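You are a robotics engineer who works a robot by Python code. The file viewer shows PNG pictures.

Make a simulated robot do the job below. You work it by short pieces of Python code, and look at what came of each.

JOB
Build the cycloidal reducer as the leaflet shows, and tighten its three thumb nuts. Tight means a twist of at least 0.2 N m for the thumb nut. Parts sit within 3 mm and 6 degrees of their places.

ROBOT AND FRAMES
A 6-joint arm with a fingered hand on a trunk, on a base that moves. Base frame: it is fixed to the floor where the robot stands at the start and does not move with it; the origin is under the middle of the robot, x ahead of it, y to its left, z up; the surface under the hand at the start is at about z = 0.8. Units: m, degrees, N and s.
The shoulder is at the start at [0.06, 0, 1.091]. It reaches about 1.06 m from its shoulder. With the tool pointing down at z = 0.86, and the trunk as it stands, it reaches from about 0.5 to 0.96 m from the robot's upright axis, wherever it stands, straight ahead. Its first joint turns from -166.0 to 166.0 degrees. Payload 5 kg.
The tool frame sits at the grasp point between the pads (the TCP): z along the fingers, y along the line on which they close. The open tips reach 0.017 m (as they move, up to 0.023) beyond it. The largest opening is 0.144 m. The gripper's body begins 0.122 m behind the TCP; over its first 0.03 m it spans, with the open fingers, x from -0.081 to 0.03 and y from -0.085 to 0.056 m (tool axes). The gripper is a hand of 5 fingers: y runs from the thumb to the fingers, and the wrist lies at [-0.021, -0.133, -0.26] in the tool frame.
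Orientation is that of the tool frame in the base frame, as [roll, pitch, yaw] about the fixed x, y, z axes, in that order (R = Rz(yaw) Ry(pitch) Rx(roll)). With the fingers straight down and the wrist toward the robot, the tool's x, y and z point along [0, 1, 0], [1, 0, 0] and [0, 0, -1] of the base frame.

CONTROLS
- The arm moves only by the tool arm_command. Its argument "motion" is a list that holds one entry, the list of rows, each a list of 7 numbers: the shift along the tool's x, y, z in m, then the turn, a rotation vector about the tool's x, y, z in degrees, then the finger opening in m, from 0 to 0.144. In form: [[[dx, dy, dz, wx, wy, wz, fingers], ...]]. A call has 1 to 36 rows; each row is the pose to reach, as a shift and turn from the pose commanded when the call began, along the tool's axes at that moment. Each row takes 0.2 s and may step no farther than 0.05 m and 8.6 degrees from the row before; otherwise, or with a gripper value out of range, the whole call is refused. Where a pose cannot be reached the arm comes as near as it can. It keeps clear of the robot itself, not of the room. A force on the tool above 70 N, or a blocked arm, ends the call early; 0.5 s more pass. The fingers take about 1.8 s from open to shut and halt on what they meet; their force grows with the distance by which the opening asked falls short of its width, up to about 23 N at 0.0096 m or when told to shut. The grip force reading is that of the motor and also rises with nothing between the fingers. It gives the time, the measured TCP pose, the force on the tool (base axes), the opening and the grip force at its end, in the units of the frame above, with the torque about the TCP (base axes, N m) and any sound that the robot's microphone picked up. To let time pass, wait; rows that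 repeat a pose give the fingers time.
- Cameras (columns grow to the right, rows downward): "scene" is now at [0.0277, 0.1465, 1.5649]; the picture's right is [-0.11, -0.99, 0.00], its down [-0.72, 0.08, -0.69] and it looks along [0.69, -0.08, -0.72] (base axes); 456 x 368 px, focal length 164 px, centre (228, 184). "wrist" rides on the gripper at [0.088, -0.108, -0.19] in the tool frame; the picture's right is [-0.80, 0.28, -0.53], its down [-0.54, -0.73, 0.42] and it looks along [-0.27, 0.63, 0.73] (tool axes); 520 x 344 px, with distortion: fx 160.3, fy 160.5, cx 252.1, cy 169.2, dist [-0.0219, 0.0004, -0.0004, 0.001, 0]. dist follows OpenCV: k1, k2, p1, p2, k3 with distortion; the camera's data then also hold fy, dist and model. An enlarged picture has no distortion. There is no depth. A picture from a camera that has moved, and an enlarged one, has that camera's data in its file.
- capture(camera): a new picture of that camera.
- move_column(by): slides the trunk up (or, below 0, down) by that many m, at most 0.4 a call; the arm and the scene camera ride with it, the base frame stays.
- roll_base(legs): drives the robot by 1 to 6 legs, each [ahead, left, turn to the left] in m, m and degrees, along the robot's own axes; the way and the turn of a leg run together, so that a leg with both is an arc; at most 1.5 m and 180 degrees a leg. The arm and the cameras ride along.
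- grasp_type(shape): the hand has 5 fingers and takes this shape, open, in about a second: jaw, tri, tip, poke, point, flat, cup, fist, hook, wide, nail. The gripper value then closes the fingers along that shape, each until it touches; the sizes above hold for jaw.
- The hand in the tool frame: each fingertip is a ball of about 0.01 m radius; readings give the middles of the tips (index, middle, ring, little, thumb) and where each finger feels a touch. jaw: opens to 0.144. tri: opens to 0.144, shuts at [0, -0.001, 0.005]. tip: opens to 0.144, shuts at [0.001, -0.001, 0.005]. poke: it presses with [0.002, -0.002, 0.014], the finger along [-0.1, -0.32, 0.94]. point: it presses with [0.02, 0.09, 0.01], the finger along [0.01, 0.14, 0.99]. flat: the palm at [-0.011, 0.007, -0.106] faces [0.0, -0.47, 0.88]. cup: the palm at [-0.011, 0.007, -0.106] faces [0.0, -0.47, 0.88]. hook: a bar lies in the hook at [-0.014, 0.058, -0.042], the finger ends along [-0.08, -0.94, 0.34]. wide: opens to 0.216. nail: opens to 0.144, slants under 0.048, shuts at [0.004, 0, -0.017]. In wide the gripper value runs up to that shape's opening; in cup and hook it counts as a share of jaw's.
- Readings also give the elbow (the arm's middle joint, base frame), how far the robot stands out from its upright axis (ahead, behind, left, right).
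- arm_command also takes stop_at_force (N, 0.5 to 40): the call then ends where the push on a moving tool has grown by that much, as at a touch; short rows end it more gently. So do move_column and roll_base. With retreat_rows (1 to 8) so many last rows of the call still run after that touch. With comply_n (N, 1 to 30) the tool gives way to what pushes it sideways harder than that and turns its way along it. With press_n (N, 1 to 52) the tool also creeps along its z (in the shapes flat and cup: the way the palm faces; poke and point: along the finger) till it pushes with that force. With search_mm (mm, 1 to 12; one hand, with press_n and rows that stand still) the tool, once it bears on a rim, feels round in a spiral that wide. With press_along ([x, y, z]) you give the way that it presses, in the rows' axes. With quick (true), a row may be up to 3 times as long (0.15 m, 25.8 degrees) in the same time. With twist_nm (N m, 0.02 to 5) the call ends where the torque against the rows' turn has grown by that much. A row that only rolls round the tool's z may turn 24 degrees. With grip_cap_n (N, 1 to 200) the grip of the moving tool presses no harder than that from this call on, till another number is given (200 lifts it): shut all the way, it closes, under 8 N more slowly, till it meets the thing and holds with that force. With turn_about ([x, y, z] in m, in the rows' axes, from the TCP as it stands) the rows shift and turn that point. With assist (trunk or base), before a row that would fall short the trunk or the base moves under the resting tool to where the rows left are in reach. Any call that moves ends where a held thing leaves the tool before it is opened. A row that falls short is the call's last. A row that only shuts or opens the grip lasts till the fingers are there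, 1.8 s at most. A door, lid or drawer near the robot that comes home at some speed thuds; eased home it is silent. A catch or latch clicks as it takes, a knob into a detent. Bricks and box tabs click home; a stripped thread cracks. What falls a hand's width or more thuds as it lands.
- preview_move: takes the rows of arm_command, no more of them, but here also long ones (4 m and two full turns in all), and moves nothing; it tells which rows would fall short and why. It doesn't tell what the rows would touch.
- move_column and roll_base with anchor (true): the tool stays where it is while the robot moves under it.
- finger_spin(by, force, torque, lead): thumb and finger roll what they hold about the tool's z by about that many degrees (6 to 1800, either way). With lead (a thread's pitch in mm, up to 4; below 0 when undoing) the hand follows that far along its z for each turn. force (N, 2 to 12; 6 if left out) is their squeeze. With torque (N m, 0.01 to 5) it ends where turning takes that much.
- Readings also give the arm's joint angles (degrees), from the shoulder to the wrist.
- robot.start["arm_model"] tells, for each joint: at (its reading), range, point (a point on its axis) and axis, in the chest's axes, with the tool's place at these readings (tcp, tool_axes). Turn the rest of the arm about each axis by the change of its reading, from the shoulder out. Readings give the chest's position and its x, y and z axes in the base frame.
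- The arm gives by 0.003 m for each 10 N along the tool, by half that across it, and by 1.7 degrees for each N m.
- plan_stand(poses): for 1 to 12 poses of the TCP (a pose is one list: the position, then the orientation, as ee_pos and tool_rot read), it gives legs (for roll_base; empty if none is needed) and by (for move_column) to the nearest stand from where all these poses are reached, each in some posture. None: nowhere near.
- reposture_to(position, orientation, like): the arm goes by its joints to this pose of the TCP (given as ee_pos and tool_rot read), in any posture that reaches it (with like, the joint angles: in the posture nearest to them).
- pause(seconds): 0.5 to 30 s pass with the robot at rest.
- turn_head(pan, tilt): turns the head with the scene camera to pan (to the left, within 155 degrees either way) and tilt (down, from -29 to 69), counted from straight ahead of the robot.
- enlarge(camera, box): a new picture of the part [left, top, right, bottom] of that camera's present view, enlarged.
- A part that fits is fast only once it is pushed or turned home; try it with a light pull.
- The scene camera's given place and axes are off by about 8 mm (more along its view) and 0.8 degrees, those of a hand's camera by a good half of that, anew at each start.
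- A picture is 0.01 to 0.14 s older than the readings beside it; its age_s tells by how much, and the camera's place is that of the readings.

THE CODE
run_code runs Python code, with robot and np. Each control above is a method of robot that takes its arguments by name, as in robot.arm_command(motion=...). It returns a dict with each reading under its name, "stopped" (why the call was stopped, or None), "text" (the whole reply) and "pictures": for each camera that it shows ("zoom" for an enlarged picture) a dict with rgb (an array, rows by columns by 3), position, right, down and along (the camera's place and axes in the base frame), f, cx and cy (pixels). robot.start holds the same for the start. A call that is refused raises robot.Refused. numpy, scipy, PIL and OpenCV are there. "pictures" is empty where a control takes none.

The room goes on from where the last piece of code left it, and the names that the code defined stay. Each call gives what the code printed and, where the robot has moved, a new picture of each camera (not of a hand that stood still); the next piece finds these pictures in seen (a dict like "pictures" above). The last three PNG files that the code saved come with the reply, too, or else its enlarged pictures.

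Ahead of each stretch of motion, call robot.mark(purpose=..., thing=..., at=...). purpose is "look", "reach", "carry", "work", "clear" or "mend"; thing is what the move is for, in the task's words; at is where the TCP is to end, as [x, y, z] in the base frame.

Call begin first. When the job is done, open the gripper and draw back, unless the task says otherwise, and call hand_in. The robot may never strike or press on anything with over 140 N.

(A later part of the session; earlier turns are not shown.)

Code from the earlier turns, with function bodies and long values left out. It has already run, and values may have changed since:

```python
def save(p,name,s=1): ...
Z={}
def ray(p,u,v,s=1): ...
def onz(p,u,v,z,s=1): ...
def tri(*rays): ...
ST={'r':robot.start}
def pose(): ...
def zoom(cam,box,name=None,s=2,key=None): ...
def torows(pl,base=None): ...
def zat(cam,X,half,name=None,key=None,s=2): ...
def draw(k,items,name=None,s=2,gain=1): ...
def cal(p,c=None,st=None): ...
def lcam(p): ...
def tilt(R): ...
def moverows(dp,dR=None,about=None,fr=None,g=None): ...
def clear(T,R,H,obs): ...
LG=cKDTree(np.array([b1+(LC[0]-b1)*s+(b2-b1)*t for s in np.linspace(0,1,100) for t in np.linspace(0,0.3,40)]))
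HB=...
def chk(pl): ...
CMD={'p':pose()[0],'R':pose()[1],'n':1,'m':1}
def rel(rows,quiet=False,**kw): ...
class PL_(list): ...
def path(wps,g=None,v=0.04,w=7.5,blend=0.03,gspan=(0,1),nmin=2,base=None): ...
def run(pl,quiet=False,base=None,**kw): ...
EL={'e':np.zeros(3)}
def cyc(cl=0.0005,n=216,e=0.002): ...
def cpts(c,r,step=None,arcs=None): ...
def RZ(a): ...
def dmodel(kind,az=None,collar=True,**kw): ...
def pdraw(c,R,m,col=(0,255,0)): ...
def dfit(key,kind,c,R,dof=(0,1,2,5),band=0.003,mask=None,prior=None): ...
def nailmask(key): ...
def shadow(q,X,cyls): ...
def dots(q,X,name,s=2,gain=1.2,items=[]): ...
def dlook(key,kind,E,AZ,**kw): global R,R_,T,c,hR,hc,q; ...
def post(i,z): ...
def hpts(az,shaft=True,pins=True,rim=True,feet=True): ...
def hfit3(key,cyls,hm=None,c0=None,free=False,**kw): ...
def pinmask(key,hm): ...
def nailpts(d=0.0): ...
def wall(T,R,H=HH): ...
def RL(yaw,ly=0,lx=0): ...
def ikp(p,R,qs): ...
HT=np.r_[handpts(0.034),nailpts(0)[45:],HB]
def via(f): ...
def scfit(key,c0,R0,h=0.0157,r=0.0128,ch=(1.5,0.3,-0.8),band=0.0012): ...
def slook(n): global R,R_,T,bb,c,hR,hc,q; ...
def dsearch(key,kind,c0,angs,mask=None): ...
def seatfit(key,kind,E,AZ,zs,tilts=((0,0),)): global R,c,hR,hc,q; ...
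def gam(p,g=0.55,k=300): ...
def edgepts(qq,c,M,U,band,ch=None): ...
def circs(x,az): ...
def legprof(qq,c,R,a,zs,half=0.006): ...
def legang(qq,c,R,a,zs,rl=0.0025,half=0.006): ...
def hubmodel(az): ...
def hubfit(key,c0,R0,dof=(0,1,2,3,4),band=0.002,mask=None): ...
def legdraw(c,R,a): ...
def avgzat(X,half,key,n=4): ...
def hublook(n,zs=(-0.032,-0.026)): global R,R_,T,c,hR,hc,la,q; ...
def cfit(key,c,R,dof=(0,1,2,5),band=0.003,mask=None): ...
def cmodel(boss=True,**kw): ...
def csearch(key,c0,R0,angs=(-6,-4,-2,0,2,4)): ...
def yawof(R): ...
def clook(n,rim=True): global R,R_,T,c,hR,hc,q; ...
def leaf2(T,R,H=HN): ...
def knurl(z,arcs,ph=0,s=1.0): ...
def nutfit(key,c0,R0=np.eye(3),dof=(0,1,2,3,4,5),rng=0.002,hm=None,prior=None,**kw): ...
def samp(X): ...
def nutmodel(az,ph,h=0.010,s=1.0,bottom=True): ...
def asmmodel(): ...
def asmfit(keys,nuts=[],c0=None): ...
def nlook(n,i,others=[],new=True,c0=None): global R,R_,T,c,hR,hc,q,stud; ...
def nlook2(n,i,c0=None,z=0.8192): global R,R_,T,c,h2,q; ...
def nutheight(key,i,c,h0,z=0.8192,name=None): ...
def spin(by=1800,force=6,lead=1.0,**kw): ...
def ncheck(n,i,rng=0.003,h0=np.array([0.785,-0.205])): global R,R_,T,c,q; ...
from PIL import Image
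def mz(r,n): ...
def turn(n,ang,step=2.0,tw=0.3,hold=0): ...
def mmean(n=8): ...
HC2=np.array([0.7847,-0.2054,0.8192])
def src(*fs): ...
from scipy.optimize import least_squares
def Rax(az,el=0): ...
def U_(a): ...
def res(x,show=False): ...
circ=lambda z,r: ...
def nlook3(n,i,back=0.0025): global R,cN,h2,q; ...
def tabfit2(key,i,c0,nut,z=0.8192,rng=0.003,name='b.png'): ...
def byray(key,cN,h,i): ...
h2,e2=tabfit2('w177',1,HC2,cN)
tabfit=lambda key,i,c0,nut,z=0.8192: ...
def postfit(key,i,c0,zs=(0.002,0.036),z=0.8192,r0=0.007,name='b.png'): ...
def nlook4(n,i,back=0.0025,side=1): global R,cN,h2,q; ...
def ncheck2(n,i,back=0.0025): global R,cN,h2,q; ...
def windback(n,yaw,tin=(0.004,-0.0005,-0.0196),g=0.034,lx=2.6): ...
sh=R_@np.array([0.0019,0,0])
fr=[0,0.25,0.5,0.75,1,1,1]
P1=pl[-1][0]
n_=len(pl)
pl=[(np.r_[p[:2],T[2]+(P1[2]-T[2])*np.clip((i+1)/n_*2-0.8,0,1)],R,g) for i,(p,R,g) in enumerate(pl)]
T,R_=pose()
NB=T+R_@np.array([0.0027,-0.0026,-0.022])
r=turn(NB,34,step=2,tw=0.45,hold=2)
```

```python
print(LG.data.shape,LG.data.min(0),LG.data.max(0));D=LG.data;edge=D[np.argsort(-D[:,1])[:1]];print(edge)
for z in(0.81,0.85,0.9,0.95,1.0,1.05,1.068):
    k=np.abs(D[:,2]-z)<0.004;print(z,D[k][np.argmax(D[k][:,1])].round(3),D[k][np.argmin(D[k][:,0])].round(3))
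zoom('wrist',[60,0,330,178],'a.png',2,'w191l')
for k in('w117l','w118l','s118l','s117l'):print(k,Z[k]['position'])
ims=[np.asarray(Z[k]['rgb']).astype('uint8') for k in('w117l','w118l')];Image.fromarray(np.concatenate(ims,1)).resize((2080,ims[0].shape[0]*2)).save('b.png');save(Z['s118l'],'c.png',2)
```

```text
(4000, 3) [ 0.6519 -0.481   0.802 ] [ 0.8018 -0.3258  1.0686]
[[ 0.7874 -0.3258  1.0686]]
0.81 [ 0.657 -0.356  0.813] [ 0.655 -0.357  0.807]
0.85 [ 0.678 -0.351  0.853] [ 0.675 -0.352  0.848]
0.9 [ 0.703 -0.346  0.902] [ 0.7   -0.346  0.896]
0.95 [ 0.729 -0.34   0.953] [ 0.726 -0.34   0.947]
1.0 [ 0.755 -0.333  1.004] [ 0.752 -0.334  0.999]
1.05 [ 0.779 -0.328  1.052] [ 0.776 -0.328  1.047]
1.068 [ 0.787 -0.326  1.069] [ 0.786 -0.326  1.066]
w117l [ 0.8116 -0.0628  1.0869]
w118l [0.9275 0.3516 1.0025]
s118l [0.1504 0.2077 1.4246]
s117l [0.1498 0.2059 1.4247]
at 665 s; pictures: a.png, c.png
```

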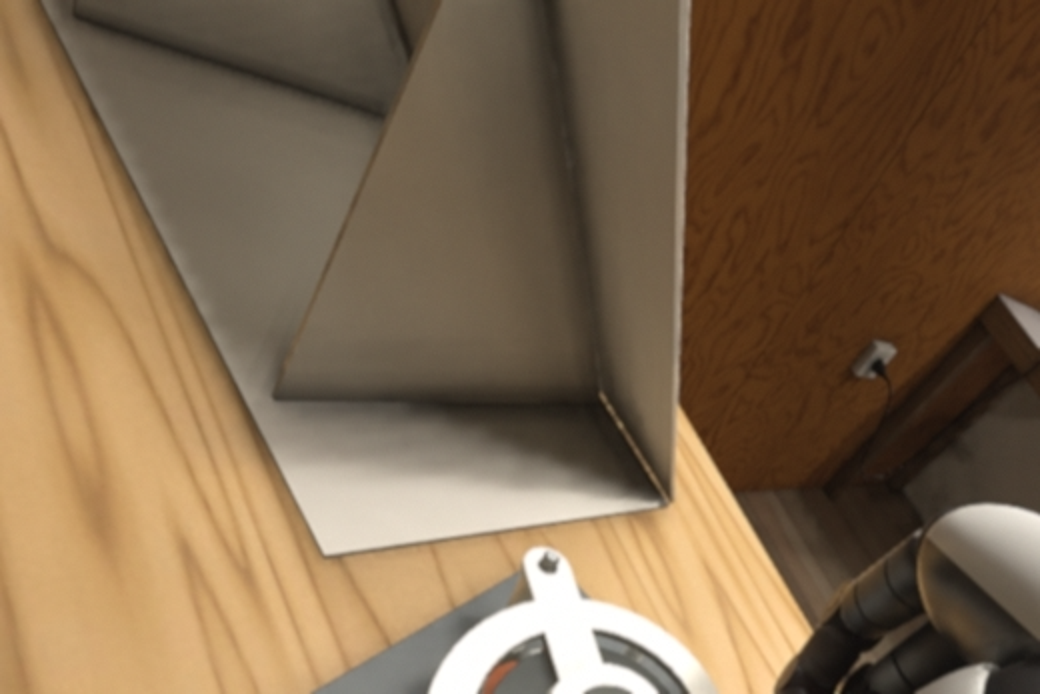

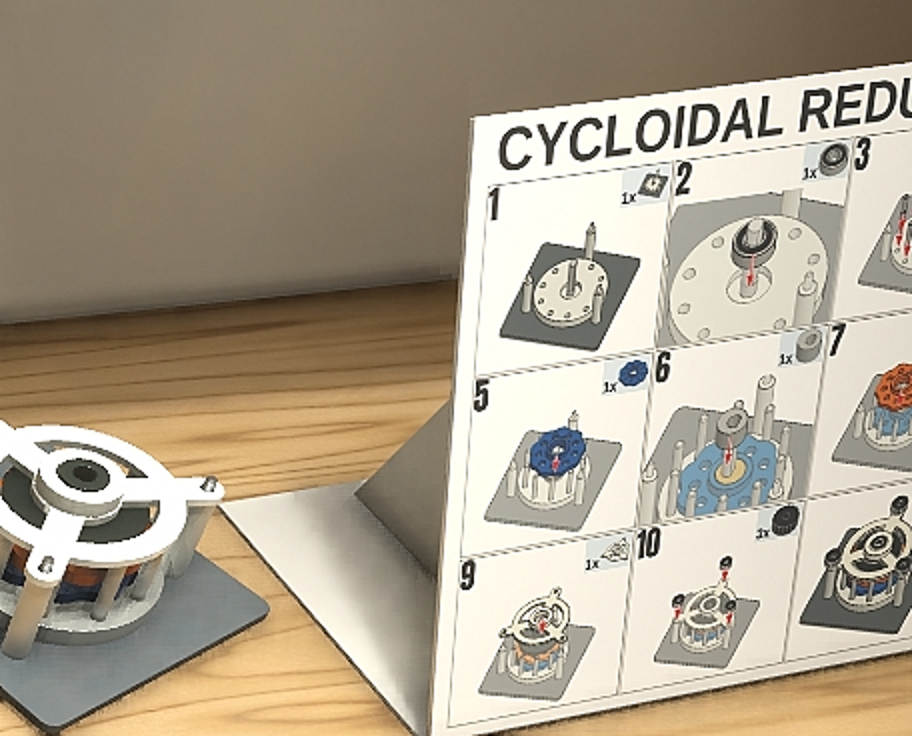

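```python
qa,qb,qc,qd,qe=lcam('w191l'),lcam('w162'),lcam('w158'),cal(Z['s118l']),lcam('w117l')
print('bottom',tri(ray(qa,671,503,2),ray(qb,696,174,2),ray(qc,830,256,2)),[onz(q_,u,v,0.803,2).round(4) for q_,u,v in((qa,671,503),(qb,696,174),(qc,830,256))])
print('top',tri(ray(qd,472,118,2),ray(qe,697,195,2)))
def plane(q_,a,b):
    o,d1=ray(q_,*a,2);o,d2=ray(q_,*b,2);n=np.cross(d1,d2);n/=np.linalg.norm(n);return n,n@o
PLN=[plane(qa,(673,490),(690,0)),plane(qb,(698,168),(751,0)),plane(qc,(834,250),(905,0)),plane(qd,(472,118),(431,735))]
for z in(0.81,0.85,0.9,0.95,1.0,1.05,1.07):
    A_=np.array([n[:2] for n,d in PLN]);b_=np.array([d-n[2]*z for n,d in PLN]);x=np.linalg.lstsq(A_,b_,rcond=None)[0];print(z,x.round(4),((A_@x-b_)*1000).round(1))
print('stand corner',onz(qa,325,555,0.803,2),'gusset',onz(qa,275,398,0.803,2),onz(qa,598,400,0.803,2))
save(Z['w117l'],'a.png',2)
```

```text
bottom (array([ 0.6555, -0.3449,  0.8118]), [0.0014695401616719537, 0.0028285461496925343, 0.0027095603730932258]) [array([ 0.6454, -0.3535,  0.803 ]), array([ 0.6516, -0.356 ,  0.803 ]), array([ 0.6477, -0.3519,  0.803 ])]
top (array([ 0.7945, -0.3319,  1.0649]), [0.0006483398665959278, 0.0006483398665959745])
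0.81 [ 0.6515 -0.3524] [-2.5  3.8 -1.1  0.7]
0.85 [ 0.6732 -0.3489] [-1.7  2.8 -1.1  0.4]
0.9 [ 0.7003 -0.3444] [-0.6  1.7 -1.   0.2]
0.95 [ 0.7275 -0.34  ] [ 0.4  0.5 -1.  -0.1]
1.0 [ 0.7546 -0.3356] [ 1.4 -0.6 -0.9 -0.4]
1.05 [ 0.7817 -0.3312] [ 2.5 -1.8 -0.9 -0.7]
1.07 [ 0.7926 -0.3294] [ 2.9 -2.2 -0.8 -0.8]
stand corner [ 0.8354 -0.3288  0.803 ] gusset [ 0.8349 -0.4142  0.803 ] [ 0.6622 -0.4375  0.803 ]
at 665 s; pictures: a.png
```

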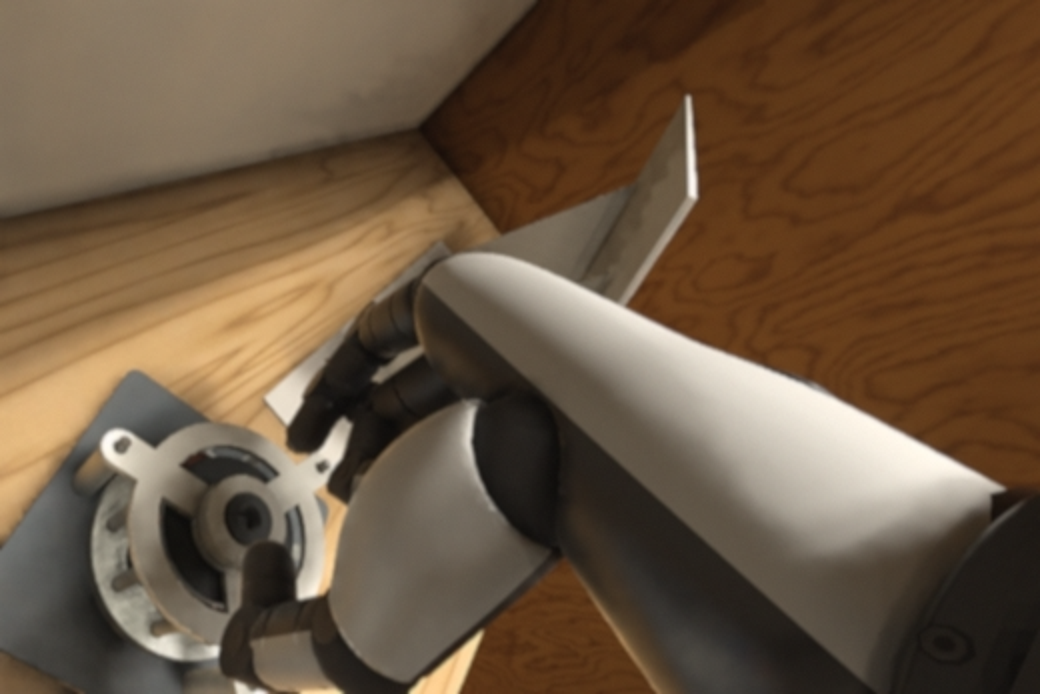

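```python
from scipy.spatial import cKDTree
e0,e1=np.array([0.647,-0.353,0.802]),np.array([0.7926,-0.3294,1.068]);dv=U_(-82)
LG2=cKDTree(np.array([e0+(e1-e0)*a+dv*b+[dx,0,0] for a in np.linspace(0,1,150) for b in np.r_[0:0.03:0.003,0.03:0.2:0.01] for dx in(-0.002,0.002)]))
def lf(T,R,H): return round(((LG2.query(T+H[:,:3]@R.T)[0]-H[:,3]).min())*1000)
SC=HC2+post(2,0.0543);print(SC)
q0=np.array(ST['r']['joint angles'],float)
for lx in(2.6,4.0):
  for yaw in (5,-5,-15,-25,-35,-45,-55,-60,-65,-70):
    Rn=RL(yaw,0,lx);o=[]
    for top in(0.060,0.073):
        P=HC2+post(2,top)-Rn@np.array([0.004,-0.001,-0.02]);o.append((lf(P,Rn,HB),lf(P,Rn,nailpts(0.001))))
    qq,e=ikp(P,Rn,q0);print(lx,yaw,o,qq.round(0),round(e,1))
```

```text
[ 0.7791 -0.2741  0.8735]
2.6 5 [(7, 16), (7, 14)] [ 19.  27.   0.  85. -62.  68.  68.] 0.0
2.6 -5 [(9, 20), (8, 17)] [ 18.  31.   0.  80. -65.  78.  72.] 0.0
2.6 -15 [(12, 23), (11, 20)] [ 17.  35.   0.  73. -68.  89.  74.] 0.0
2.6 -25 [(14, 25), (8, 19)] [ 17.  40.   0.  65. -70. 100.  75.] 0.0
2.6 -35 [(5, 20), (2, 14)] [ 17.  45.   0.  57. -74. 112.  75.] 0.0
2.6 -45 [(3, 18), (3, 13)] [ 17.  51.   0.  46. -80. 126.  72.] 0.0
2.6 -55 [(7, 21), (7, 18)] [ 18.  60.   0.  31. -91. 145.  63.] 0.0
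2.6 -60 [(10, 24), (10, 22)] [  19.   66.    0.   20. -107.  164.   47.] 0.6
2.6 -65 [(14, 28), (13, 27)] [  19.   65.    0.   21. -105.  164.   52.] 5.1
2.6 -70 [(17, 33), (17, 32)] [  19.   65.    0.   22. -103.  164.   57.] 9.4
4.0 5 [(9, 17), (8, 15)] [ 18.  27.   0.  86. -64.  68.  70.] 0.0
4.0 -5 [(13, 22), (12, 19)] [ 17.  31.   0.  80. -67.  78.  73.] 0.0
4.0 -15 [(15, 24), (14, 21)] [ 17.  35.   0.  73. -69.  89.  75.] 0.0
4.0 -25 [(15, 26), (9, 20)] [ 16.  40.   0.  65. -72. 101.  76.] 0.0
4.0 -35 [(7, 20), (2, 14)] [ 16.  46.   0.  56. -76. 113.  75.] 0.0
4.0 -45 [(5, 18), (4, 13)] [ 17.  52.   0.  45. -82. 128.  71.] 0.0
4.0 -55 [(9, 21), (8, 18)] [ 18.  61.   0.  29. -96. 149.  59.] 0.0
4.0 -60 [(11, 24), (11, 22)] [  18.   66.    0.   20. -108.  164.   47.] 1.9
4.0 -65 [(14, 29), (14, 27)] [  19.   65.    0.   21. -106.  164.   52.] 6.5
4.0 -70 [(18, 33), (18, 32)] [  19.   65.    0.   22. -104.  164.   57.] 10.9
at 665 s; pictures: none, as the robot has not moved
```

```python
n2=np.array([0.9135,0.3035,0.8185]);T,R_=pose()
for yaw in (25,30,35,40):
    Rn=RL(yaw,0,2.8);P=n2-Rn@np.array([0.004,-0.001,-0.0205])+[0,0,0.022]
    pl=path([(T+[0,0,0.035],R_),([0.79,0.05,0.905],RL((yaw-49)/2+8,0,2.8)),(P+[-0.01,-0.03,0.04],RL(yaw-4,0,2.8)),(P,Rn)],g=0.036,v=0.045,base=(T,R_))
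    try: chk(pl)
    except AssertionError: print('bad')
    print(yaw,'wall',min(wall(p,R,HT) for p,R,g in pl),wall(P-[0,0,0.022],Rn,HT))
```

```text
n 16 end [-29.  62.  34. -73. 106.  64.   0.] j4max 77.0 j6min 106.0 step 10.0 leaflet 116
25 wall 14 14
n 16 end [-29.  58.  43. -70.  98.  66.   0.] j4max 79.0 j6min 98.0 step 8.0 leaflet 116
30 wall 25 25
n 16 end [-29.  54.  49. -68.  91.  67.   0.] j4max 80.0 j6min 91.0 step 7.0 leaflet 116
35 wall 22 22
n 17 end [-29.  51.  54. -66.  84.  67.   0.] j4max 82.0 j6min 84.0 step 6.0 leaflet 116
40 wall 20 20
at 665 s; pictures: none, as the robot has not moved
```

```python
T,R_=pose();robot.mark(purpose='clear',thing='thumb nut',at=[float(x) for x in T+[0,0,0.035]])
r=rel([[0,0,0,0,0,0,0.035]],quiet=True,grip_cap_n=8)
T,R_=pose();CMD['p'],CMD['R']=T,R_
Rn=RL(33,0,2.8);P=n2-Rn@np.array([0.004,-0.001,-0.0205])+[0,0,0.022]
pl=path([(T+[0,0,0.038],R_),([0.79,0.05,0.905],RL(0,0,2.8)),(P+[-0.01,-0.03,0.04],RL(29,0,2.8)),(P,Rn)],g=0.035,v=0.045,base=(T,R_));chk(pl);print(np.array([p for p,R,g in pl])[:3].round(4))
robot.mark(purpose='reach',thing='thumb nut',at=[float(x) for x in P])
r=run(pl)
T,R_=pose();avgzat(T,30,'w194',3)
q,c,R,e,m=nutfit('w194',n2,dof=(0,1,5),rng=0.005);print(c,e,(R_.T@(c-T)*1000).round(1));draw(q,pdraw(c,R,m),'a.png',2)
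avgzat(HC2+[0,0,0.04],22,'w194s',3);save(gam(Z['w194s']),'b.png',2)
ims=[np.asarray(zat('scene',HC2+[0,0,0.04],22,None,'s194')['rgb']).astype(float) for i in range(3)];Z['s194']['rgb']=np.mean(ims,0);save(Z['s194'],'c.png',2)
```

```text
n 16 end [-29.  55.  46. -69.  94.  67.   0.] j4max 80.0 j6min 94.0 step 7.0 leaflet 117
[[ 0.7242 -0.165   0.8738]
 [ 0.728  -0.1523  0.897 ]
 [ 0.7376 -0.1213  0.899 ]]
   landed off by [ 1.1 -1.5 -1.8] [-0.31 -0.08  0.  ]
t: 671.1 | ee_pos: [0.9123, 0.2981, 0.8183] | tool_rot: [176.9, 0.1, 33.0] | contact_force: [0.5, 0.7, 0.7] | moment: [0.02, 0.03, 0.0] | opening: 0.0353 | grasp_force: 0.2 | joint angles: [-28.8, 54.9, 0.0, 47.3, -68.8, 93.3, 66.8] | joints allow a turn about the tool's z of: [10.0, -70.0]
   index [ 0.0038  0.0284 -0.0157] thumb [ 0.0034 -0.028  -0.0167] mid [ 0.0036  0.0002 -0.0162]
[0.9121 0.3049 0.8185] (0.05, 184) [ 3.5 -5.8 -0.5]
at 671 s; pictures: scene, wrist, a.png, b.png, c.png
```

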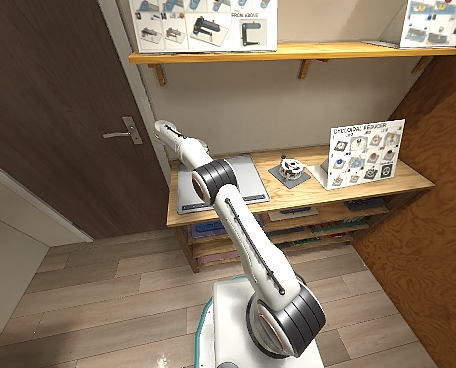

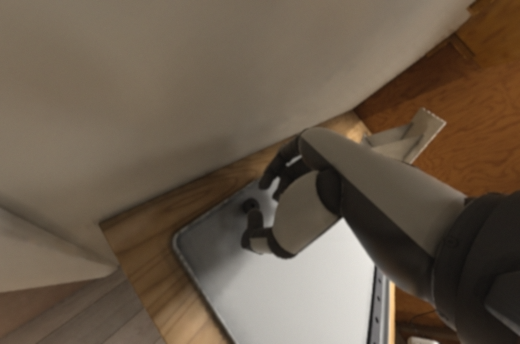

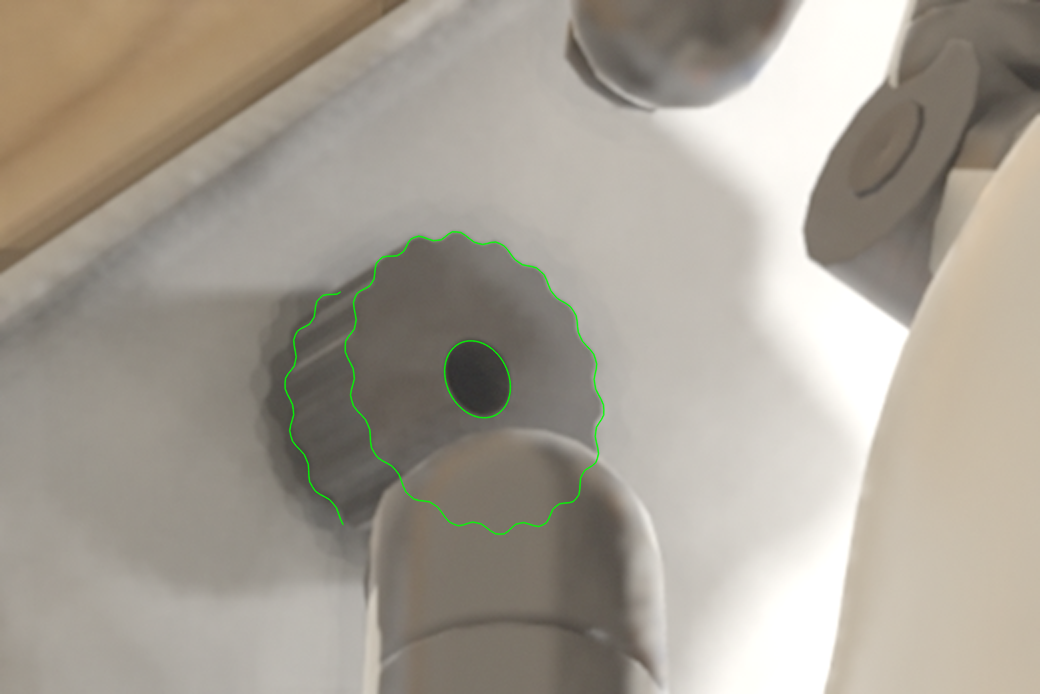

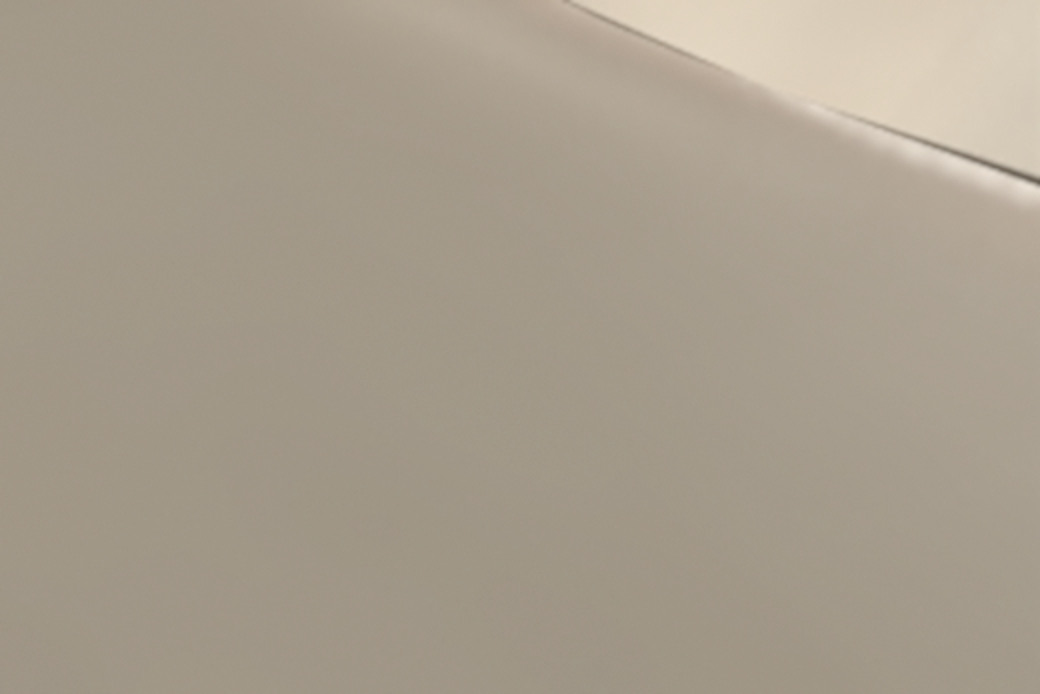

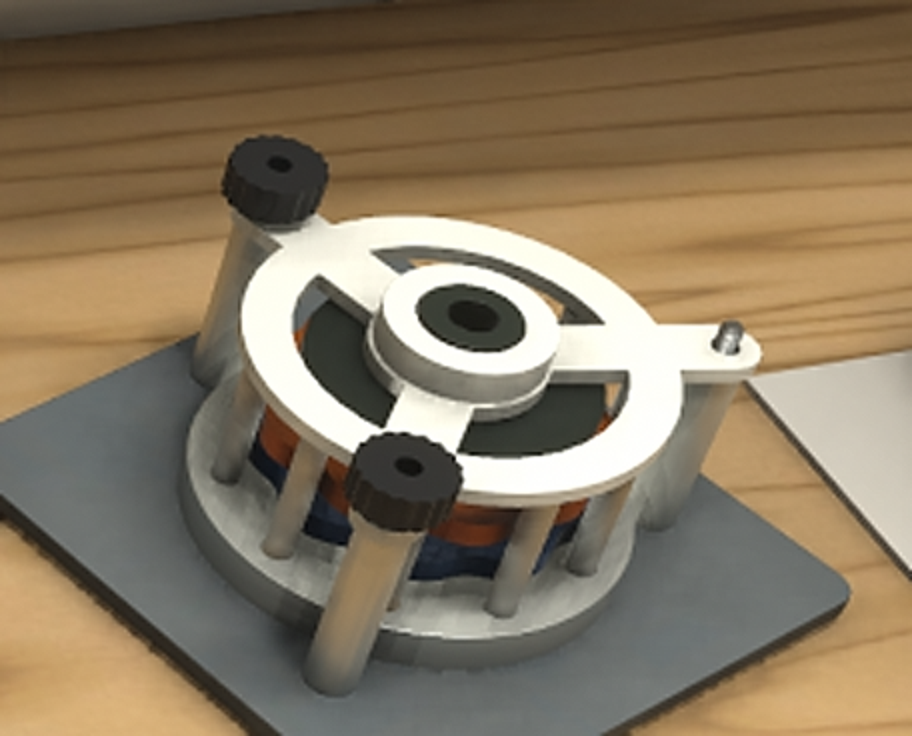

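```python
T,R_=pose();goal=c-R_@np.array([0.0038,-0.001,-0.0205]);d=goal-T+0.4*EL['e'];d[2]=0;print(goal,d*1000)
robot.mark(purpose='reach',thing='thumb nut',at=[float(x) for x in goal])
dz=[-0.001,-0.004,-0.008,-0.012,-0.016,-0.0185,-0.0205,-0.022,-0.0235];fx=[0.6,1,1,1,1,1,1,1,1]
r=rel(torows(moverows([d*f+[0,0,z] for f,z in zip(fx,dz)])),stop_at_force=2.5)
T,R_=pose();avgzat(T,30,'w195',3)
q,c,R,e,m=nutfit('w195',c,dof=(0,1,5),rng=0.003);print(c,e,(R_.T@(c-T)*1000).round(1));draw(q,pdraw(c,R,m),'a.png',2)
```

```text
[0.91   0.301  0.7981] [-1.8361  2.2871  0.    ]
t: 673.5 | ee_pos: [0.9118, 0.2997, 0.7993] | tool_rot: [177.1, 0.2, 32.9] | contact_force: [0.0, 0.1, 0.6] | moment: [0.03, 0.01, -0.01] | opening: 0.0349 | grasp_force: 0.0 | touch: [-, -, -, -, [0.0023, -0.0289, -0.0077]] | joint angles: [-29.0, 55.8, 0.0, 48.6, -68.3, 91.4, 69.2] | joints allow a turn about the tool's z of: [10.0, -70.0] | stopped in row 9: the force on the tool changed by as much as was asked; the commanded pose now lies on the row's line, as far along as the tool got
   index [ 0.0038  0.0284 -0.0157] thumb [ 0.0022 -0.0284 -0.0179] mid [ 0.003   0.     -0.0168]
[0.9124 0.3039 0.8185] (0.044, 273) [  2.7  -2.2 -19.3]
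at 674 s; pictures: scene, wrist, a.png
```

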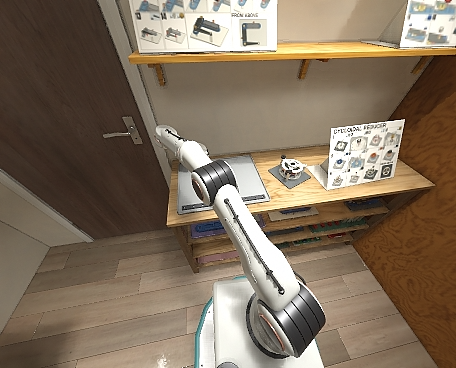

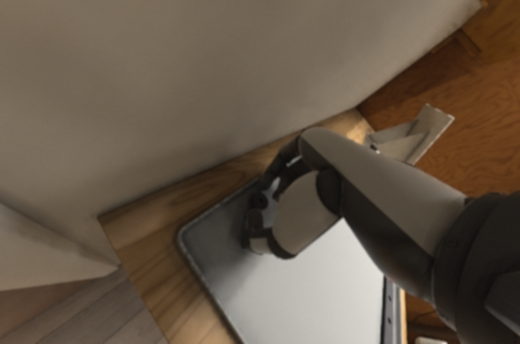

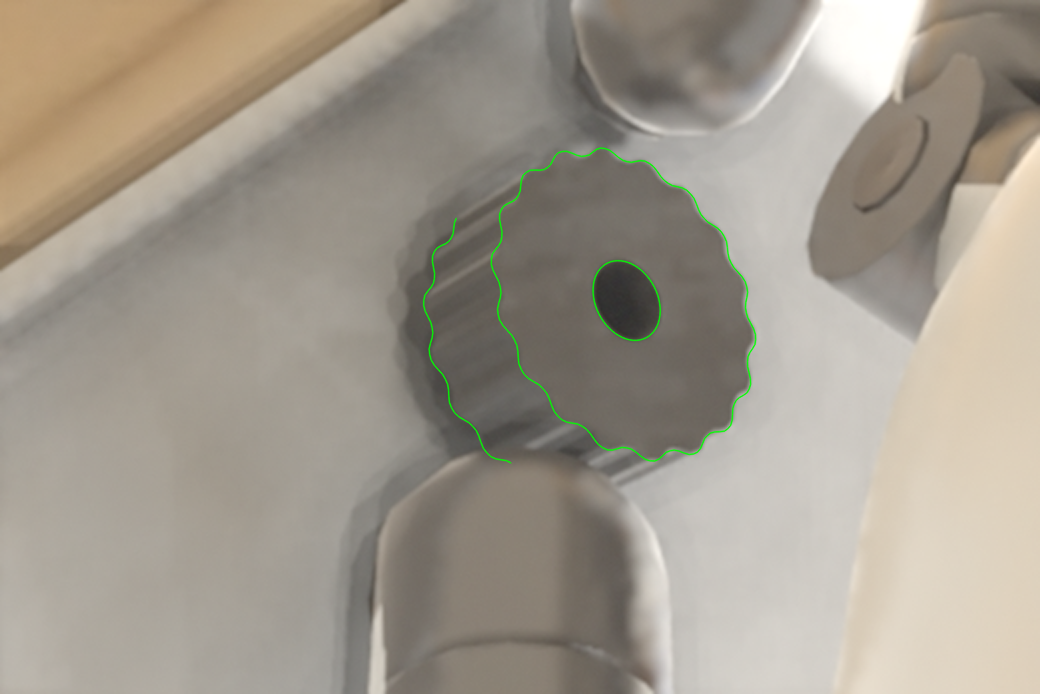

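```python
r=rel([[-0.0007,-0.0009,0,0,0,0,0.0]],grip_cap_n=8,press_n=2)
if r['grasp_force']<6: r=rel([[0,0,0,0,0,0,0.0]],grip_cap_n=8,press_n=2)
if r['grasp_force']>6:
    robot.mark(purpose='carry',thing='thumb nut',at=[float(x) for x in SC])
    r=rel(torows(moverows([[0,0,z] for z in(0.005,0.013,0.021)])))
    T,R_=pose();avgzat(T,28,'w196',3)
    q,c,R,e,m=nutfit('w196',T+R_@np.array([0.003,0.0005,-0.018]),rng=0.002);print(c,e,tilt(R).round(1),(R_.T@(c-T)*1000).round(1));draw(q,pdraw(c,R,m),'a.png',2)
```

```text
t: 674.2 | ee_pos: [0.9084, 0.2989, 0.7993] | tool_rot: [177.1, 0.1, 32.9] | contact_force: [0.2, -0.4, 0.3] | moment: [0.02, -0.02, -0.02] | opening: 0.0228 | grasp_force: 3.0 | touch: [[0.0053, 0.0114, -0.0161], -, -, -, [0.0015, -0.0149, -0.0162]] | joint angles: [-29.0, 55.5, 0.0, 49.0, -68.2, 91.2, 69.5] | joints allow a turn about the tool's z of: [10.0, -70.0]
   index [ 0.0035  0.0196 -0.0156] thumb [ 0.0029 -0.0233 -0.018 ] mid [ 0.0032 -0.0019 -0.0168]
t: 674.9 | ee_pos: [0.9084, 0.2988, 0.7989] | tool_rot: [177.1, 0.2, 32.9] | contact_force: [0.4, 0.4, 0.2] | moment: [0.0, 0.02, -0.01] | opening: 0.0199 | grasp_force: 7.1 | touch: [[0.005, 0.0107, -0.0165], -, -, -, [0.0027, -0.0146, -0.0177]] | joint angles: [-29.0, 55.5, 0.0, 49.0, -68.3, 91.2, 69.5] | joints allow a turn about the tool's z of: [10.0, -70.0]
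   index [ 0.0045  0.0184 -0.0163] thumb [ 0.0032 -0.0238 -0.0173] mid [ 0.0039 -0.0027 -0.0168]
t: 676.0 | ee_pos: [0.9099, 0.2991, 0.8189] | tool_rot: [177.1, 0.1, 32.9] | contact_force: [0.4, -0.5, -0.2] | moment: [-0.03, 0.01, 0.0] | opening: 0.0191 | grasp_force: 7.9 | touch: [[0.0039, 0.0108, -0.0159], -, -, -, [0.003, -0.0143, -0.0182]] | joint angles: [-28.9, 54.6, 0.0, 47.8, -68.8, 93.2, 67.1] | joints allow a turn about the tool's z of: [10.0, -70.0]
   index [ 0.0045  0.0184 -0.0163] thumb [ 0.0032 -0.0238 -0.0173] mid [ 0.0039 -0.0027 -0.0168]
[0.9116 0.3011 0.8362] (0.013, 198) [ 0.4 -1. ] [  2.4   0.1 -17.3]
at 676 s; pictures: scene, wrist, a.png
```

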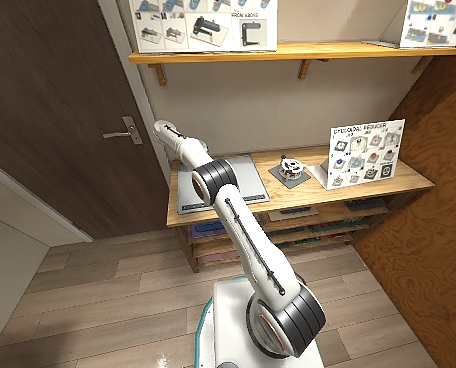

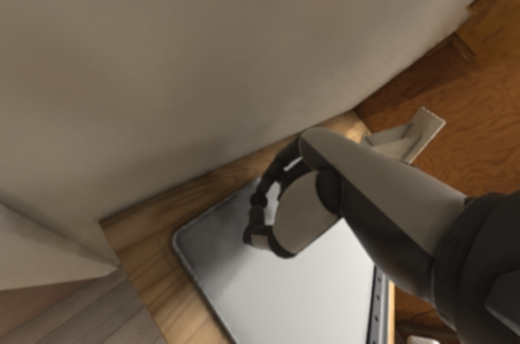

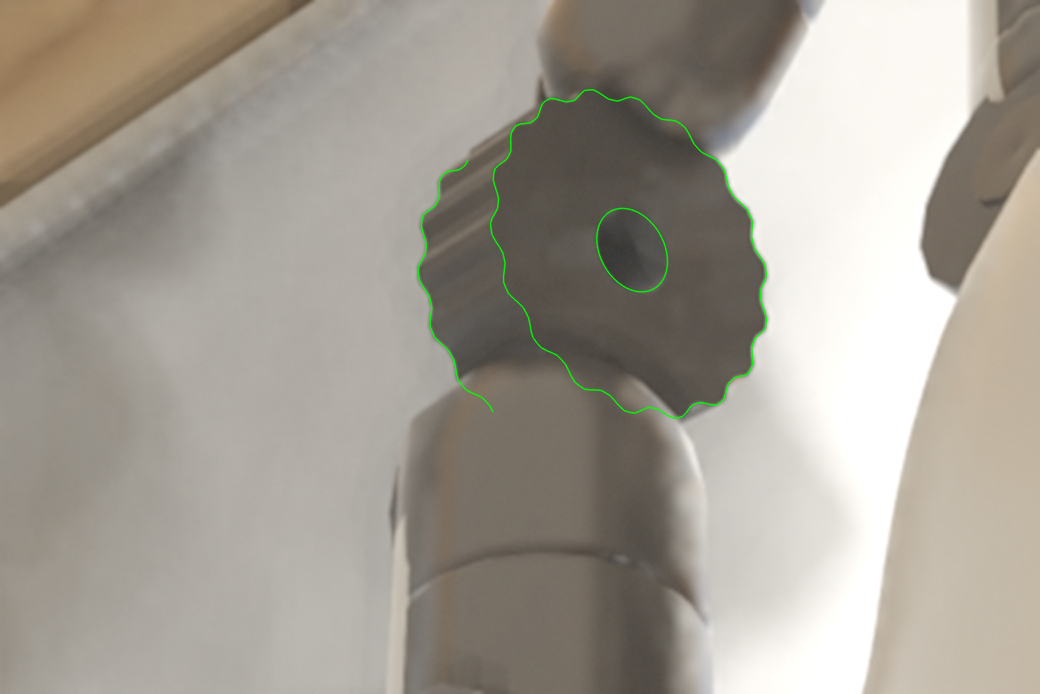

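```python
NI={'c':np.array([0.0036,-0.0014,-0.0197]),'R':R_.T@np.eye(3)}
Rn=RL(-15,0,3.0);P=SC+[0,0,0.014+0.0045]-Rn@NI['c'];T,R_=pose()
obs=[(HC2+post(1,0),0.0135,0.8795),(HC2+post(0,0),0.0135,0.8795),(HC2,0.055,0.8655),(HC2,0.022,0.8755),(HC2,0.014,0.878)]
nutS=np.array([[0.0036+0.009*np.cos(a),-0.0014+0.009*np.sin(a),-0.0125,0.0045] for a in np.arange(0,6.28,0.5)]+[[0.0036+0.005*np.cos(a),-0.0014+0.005*np.sin(a),-0.009,0.0035] for a in np.arange(0,6.28,0.8)])
pl=path([([0.885,0.255,0.875],RL(29,0,3)),([0.785,-0.11,0.895],RL(-14,0,3)),(P+[0,0.028,0.009],Rn),(P,Rn)],v=0.04,blend=0.02,base=(T,R_))
# slow end
pl2=list(pl[:-1])+[((pl[-2][0]+3*pl[-1][0])/4+[0,0,0.0005],Rn,0.0),pl[-1]];pl2=PL_(pl2);pl2.base=pl.base;pl=pl2
chk(pl)
for p,R,g in pl: print(p.round(4),round(yawof(R)),'parts',round(clear(p,R,np.r_[nailpts(-0.006),nutS],obs)*1000),'leaflet',lf(p,R,HB),lf(p,R,nailpts(-0.004)),'wall',wall(p,R,HT))
```

```text
n 19 end [ 17.  35.  73. -68.  89.  74.   0.] j4max 77.0 j6min 89.0 step 5.0 leaflet 9
[0.9058 0.2918 0.8282] 32 parts 383 leaflet 546 574 wall 30
[0.8944 0.2716 0.8539] 30 parts 365 leaflet 522 550 wall 44
[0.8826 0.2457 0.8749] 28 parts 343 leaflet 496 522 wall 53
[0.8726 0.2097 0.8775] 24 parts 308 leaflet 463 489 wall 55
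[0.8626 0.1734 0.8795] 19 parts 274 leaflet 431 457 wall 58
[0.8527 0.137  0.8815] 15 parts 240 leaflet 399 422 wall 60
[0.8427 0.1007 0.8835] 11 parts 203 leaflet 369 385 wall 63
[0.8328 0.0644 0.8854] 7 parts 168 leaflet 339 345 wall 66
[0.8228 0.028  0.8874] 2 parts 135 leaflet 309 306 wall 70
[ 0.8129 -0.0083  0.8894] -2 parts 105 leaflet 275 268 wall 74
[ 0.8029 -0.0446  0.8914] -6 parts 75 leaflet 237 230 wall 79
[ 0.793  -0.081   0.8934] -11 parts 51 leaflet 197 192 wall 85
[ 0.7847 -0.1176  0.8941] -14 parts 39 leaflet 158 154 wall 90
[ 0.7817 -0.155   0.8906] -14 parts 25 leaflet 121 119 wall 96
[ 0.779  -0.1924  0.8868] -15 parts 14 leaflet 84 84 wall 101
[ 0.7763 -0.2299  0.8831] -15 parts 11 leaflet 48 52 wall 106
[ 0.775  -0.2635  0.8762] -15 parts 11 leaflet 20 30 wall 109
[ 0.775  -0.2725  0.8739] -15 parts 12 leaflet 14 22 wall 110
[ 0.775  -0.2755  0.8724] -15 parts 11 leaflet 12 20 wall 110
at 676 s; pictures: none, as the robot has not moved
```

```python
robot.mark(purpose='carry',thing='thumb nut',at=[float(x) for x in P])
r=run(pl);nlook4('w198',2,back=0.003)
zoom('wrist',[200,40,380,159],'c.png',2,'w198l')
```

```text
landed off by [-1.   0.9 -1.3] [ 0.07 -0.12 -0.14]
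t: 680.8 | ee_pos: [0.7737, -0.2739, 0.8719] | tool_rot: [177.1, -0.1, -15.1] | contact_force: [-0.6, -0.2, -0.3] | moment: [-0.01, 0.0, -0.01] | opening: 0.0186 | grasp_force: 7.9 | touch: [[0.0047, 0.0113, -0.0166], -, -, -, [0.0034, -0.0135, -0.017]] | joint angles: [17.0, 35.1, 0.0, 73.4, -67.9, 88.9, 74.8] | joints allow a turn about the tool's z of: [40.0, -70.0]
   index [ 0.004   0.0185 -0.0159] thumb [ 0.0037 -0.0228 -0.0177] mid [ 0.0039 -0.0022 -0.0168]
nut in tool [  4.1  -1.4 -19.1] tilt [-0.7  2.1] (0.019, 197) | housing [ 0.7833 -0.2056  0.8192] (0.039, 42) bottom from the tip [0.54 1.59 3.39] cam az 38 by ray [-0.57  0.72 70.1 ]
   post [(np.float64(0.00665), 34, np.float64(0.0)), (np.float64(0.0076), 25, np.float64(0.00075))] [-0.63  0.78  0.  ] across [np.float64(1.27), np.float64(1.02)]
at 681 s; pictures: scene, wrist, b.png, a.png, c.png
```

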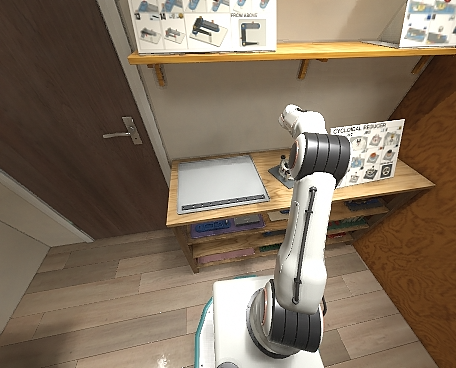

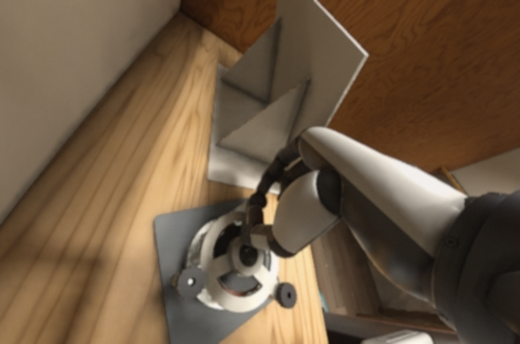

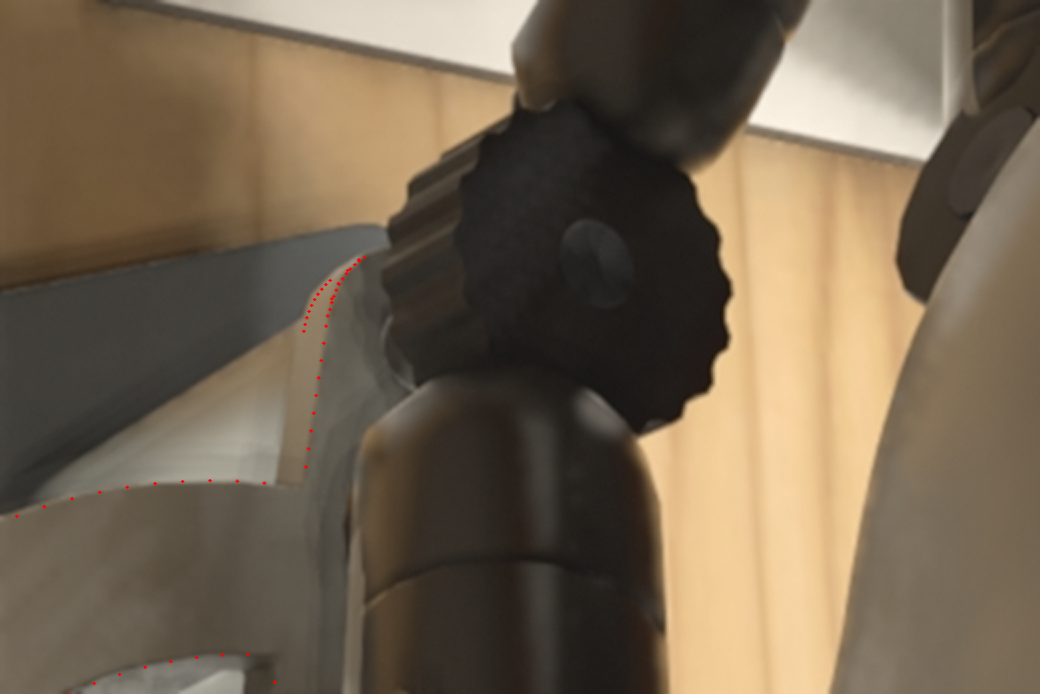

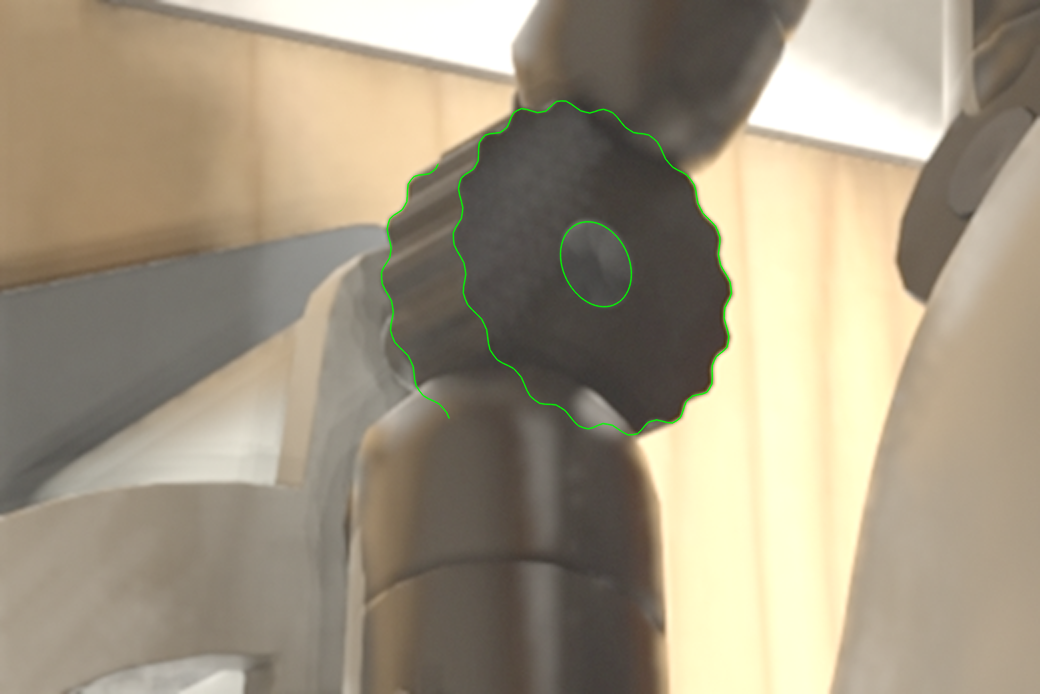

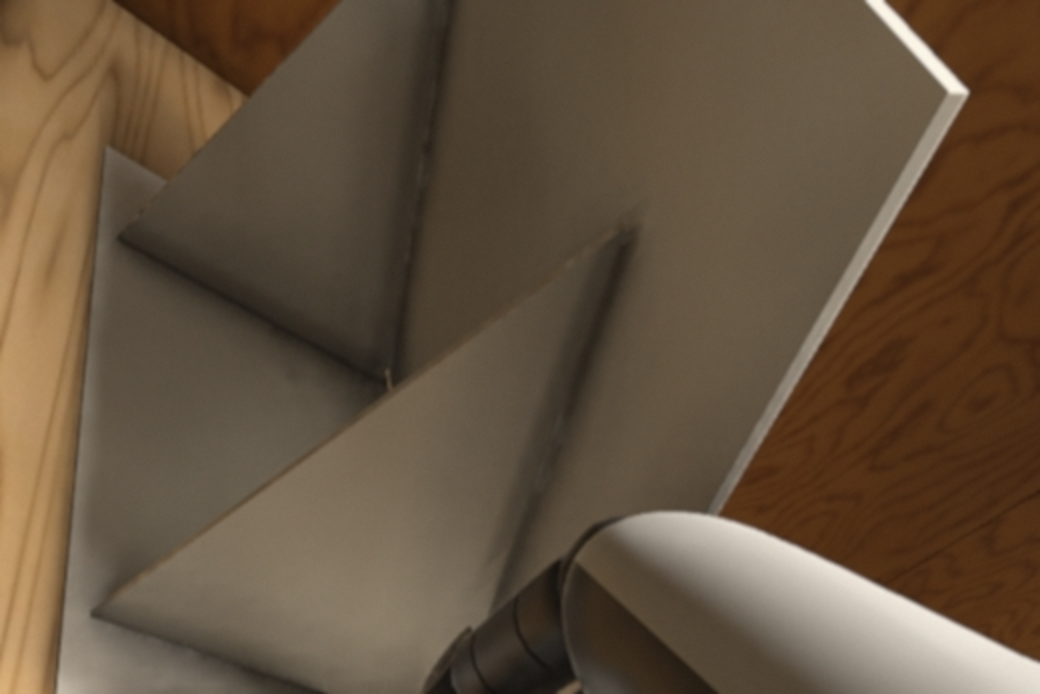

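```python
cN0=cN.copy();allok=lambda u,X:np.ones(len(X),bool)
def hfix(tag,hC,key):
    RY=[]
    for i,nm in((0,'a.png'),(1,'b.png')):
        X=HC2+post(i,0.060);avgzat(X,30,tag+str(i),2);q_,c_,R2,e_,m_=nutfit(tag+str(i),X,hm=allok,rng=0.004,dof=(0,1,2,5),bottom=False);draw(q_,pdraw(c_,R2,m_),nm,2)
        d=c_-q_['position'];RY.append((q_['position'],d/np.linalg.norm(d),post(i,0.060)));print(i,c_,e_)
    o=lcam(key)['position'];d=hC+post(2,0.046)-o;RY.append((o,d/np.linalg.norm(d),post(2,0.046)))
    f=lambda x:np.concatenate([np.cross(x[:3]+RZ(x[3])@p-o,d) for o,d,p in RY])*1000
    s=least_squares(f,[*HC2,0],x_scale=[0.001]*3+[1]);print('housing',s.x.round(4),s.fun.round(2));return s.x[:3],s.x[3]
hx,hy=hfix('w199_',h2,'w198')
print('nut bottom from the tip',((cN0-[0,0,0.014]-hx-RZ(hy)@post(2,0.0543))*1000).round(2))
```

```text
0 [ 0.847  -0.175   0.8807] (0.02, 217)
1 [ 0.7268 -0.1652  0.8801] (0.017, 230)
housing [ 0.7849 -0.2045  0.8216 -0.0334] [ 0.   -0.08 -0.   -0.05  0.04  0.05  0.05  0.03 -0.05]
nut bottom from the tip [-0.97  0.47  0.95]
at 681 s; pictures: a.png, b.png
```

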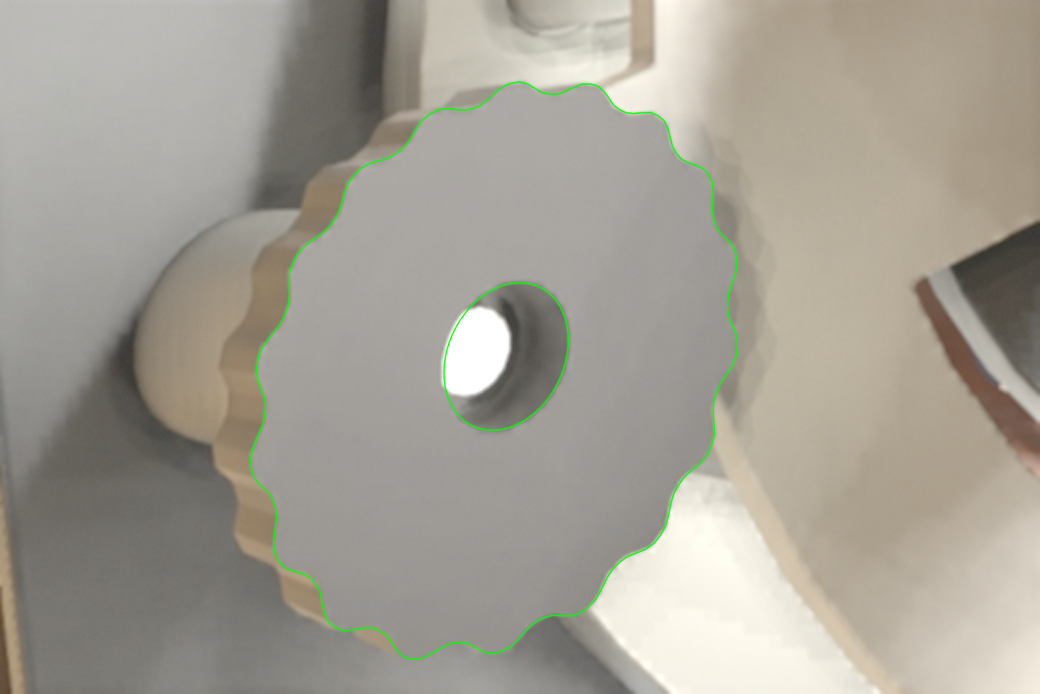

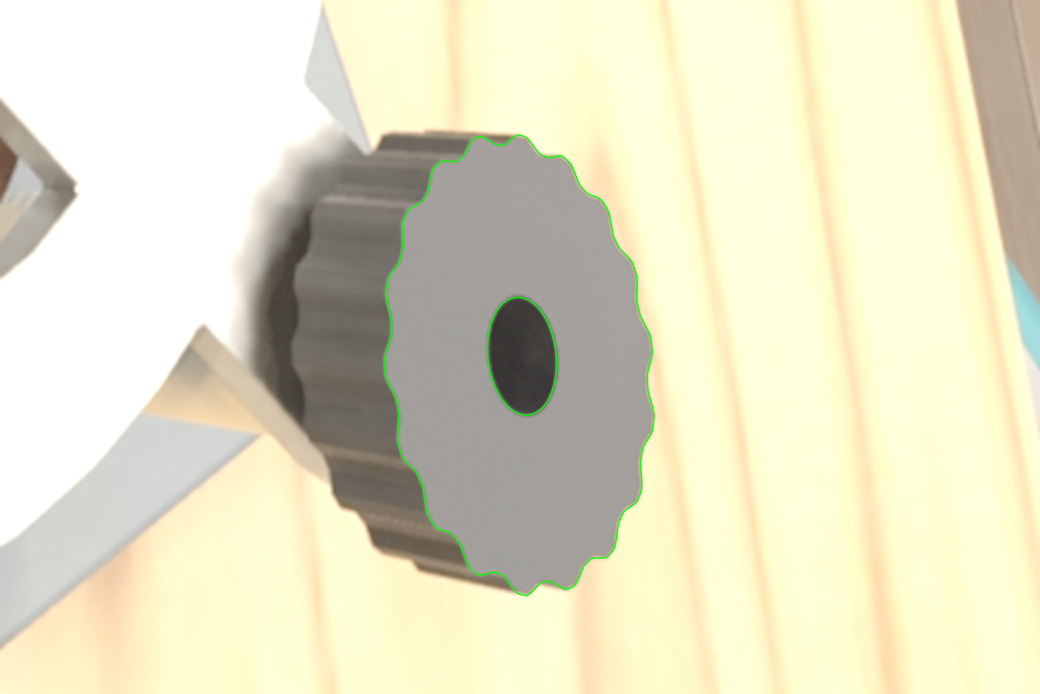

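```python
d=np.array([0.001,0.0002,0])
dz=[0.0,-0.001,-0.002,-0.003,-0.004,-0.005,-0.006,-0.007]
r=rel(torows(moverows([d+[0,0,z] for z in dz])),stop_at_force=3.0)
nlook4('w200',2,back=0.0022);cN0=cN.copy();h2C=h2.copy()
import shutil;shutil.copy('b.png','c.png')
hx,hy=hfix('w200_',h2C,'w200');print('nut bottom from the tip',((cN0-[0,0,0.014]-hx-RZ(hy)@post(2,0.0543))*1000).round(2))
```

```text
t: 682.9 | ee_pos: [0.7752, -0.2758, 0.866] | tool_rot: [177.1, -0.1, -15.1] | contact_force: [0.5, -0.3, 0.4] | moment: [-0.01, -0.01, -0.05] | opening: 0.0162 | grasp_force: 8.0 | touch: [[0.0034, 0.0115, -0.0163], -, -, -, [0.0022, -0.0144, -0.0188]] | joint angles: [17.0, 35.5, 0.0, 73.4, -67.8, 88.5, 75.2] | joints allow a turn about the tool's z of: [40.0, -70.0] | stopped in row 8: the force on the tool changed by as much as was asked; the commanded pose now lies on the row's line, as far along as the tool got
   index [ 0.0035  0.0173 -0.0156] thumb [ 0.0043 -0.0209 -0.0176] mid [ 0.0039 -0.0018 -0.0166]
nut in tool [  4.1  -0.6 -18.3] tilt [-0.3  0.3] (0.027, 184) | housing [ 0.7847 -0.2069  0.8192] (0.05, 26) bottom from the tip [ 0.37  0.18 -3.23] cam az 39 by ray [ 0.06 -0.07 64.62]
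   post [(np.float64(0.00835), 34, np.float64(0.0)), (np.float64(0.00655), 16, np.float64(0.0016))] [-0.62  0.79  0.  ] across [np.float64(0.11), np.float64(-0.79)]
0 [ 0.8475 -0.1766  0.88  ] (0.024, 221)
1 [ 0.7272 -0.1669  0.8792] (0.017, 231)
housing [ 0.7855 -0.2061  0.8207  0.0793] [-0.05  0.02  0.02  0.03  0.06 -0.02  0.03 -0.06  0.01]
nut bottom from the tip [-0.48 -0.52 -4.72]
at 683 s; pictures: scene, wrist, c.png, a.png, b.png
```

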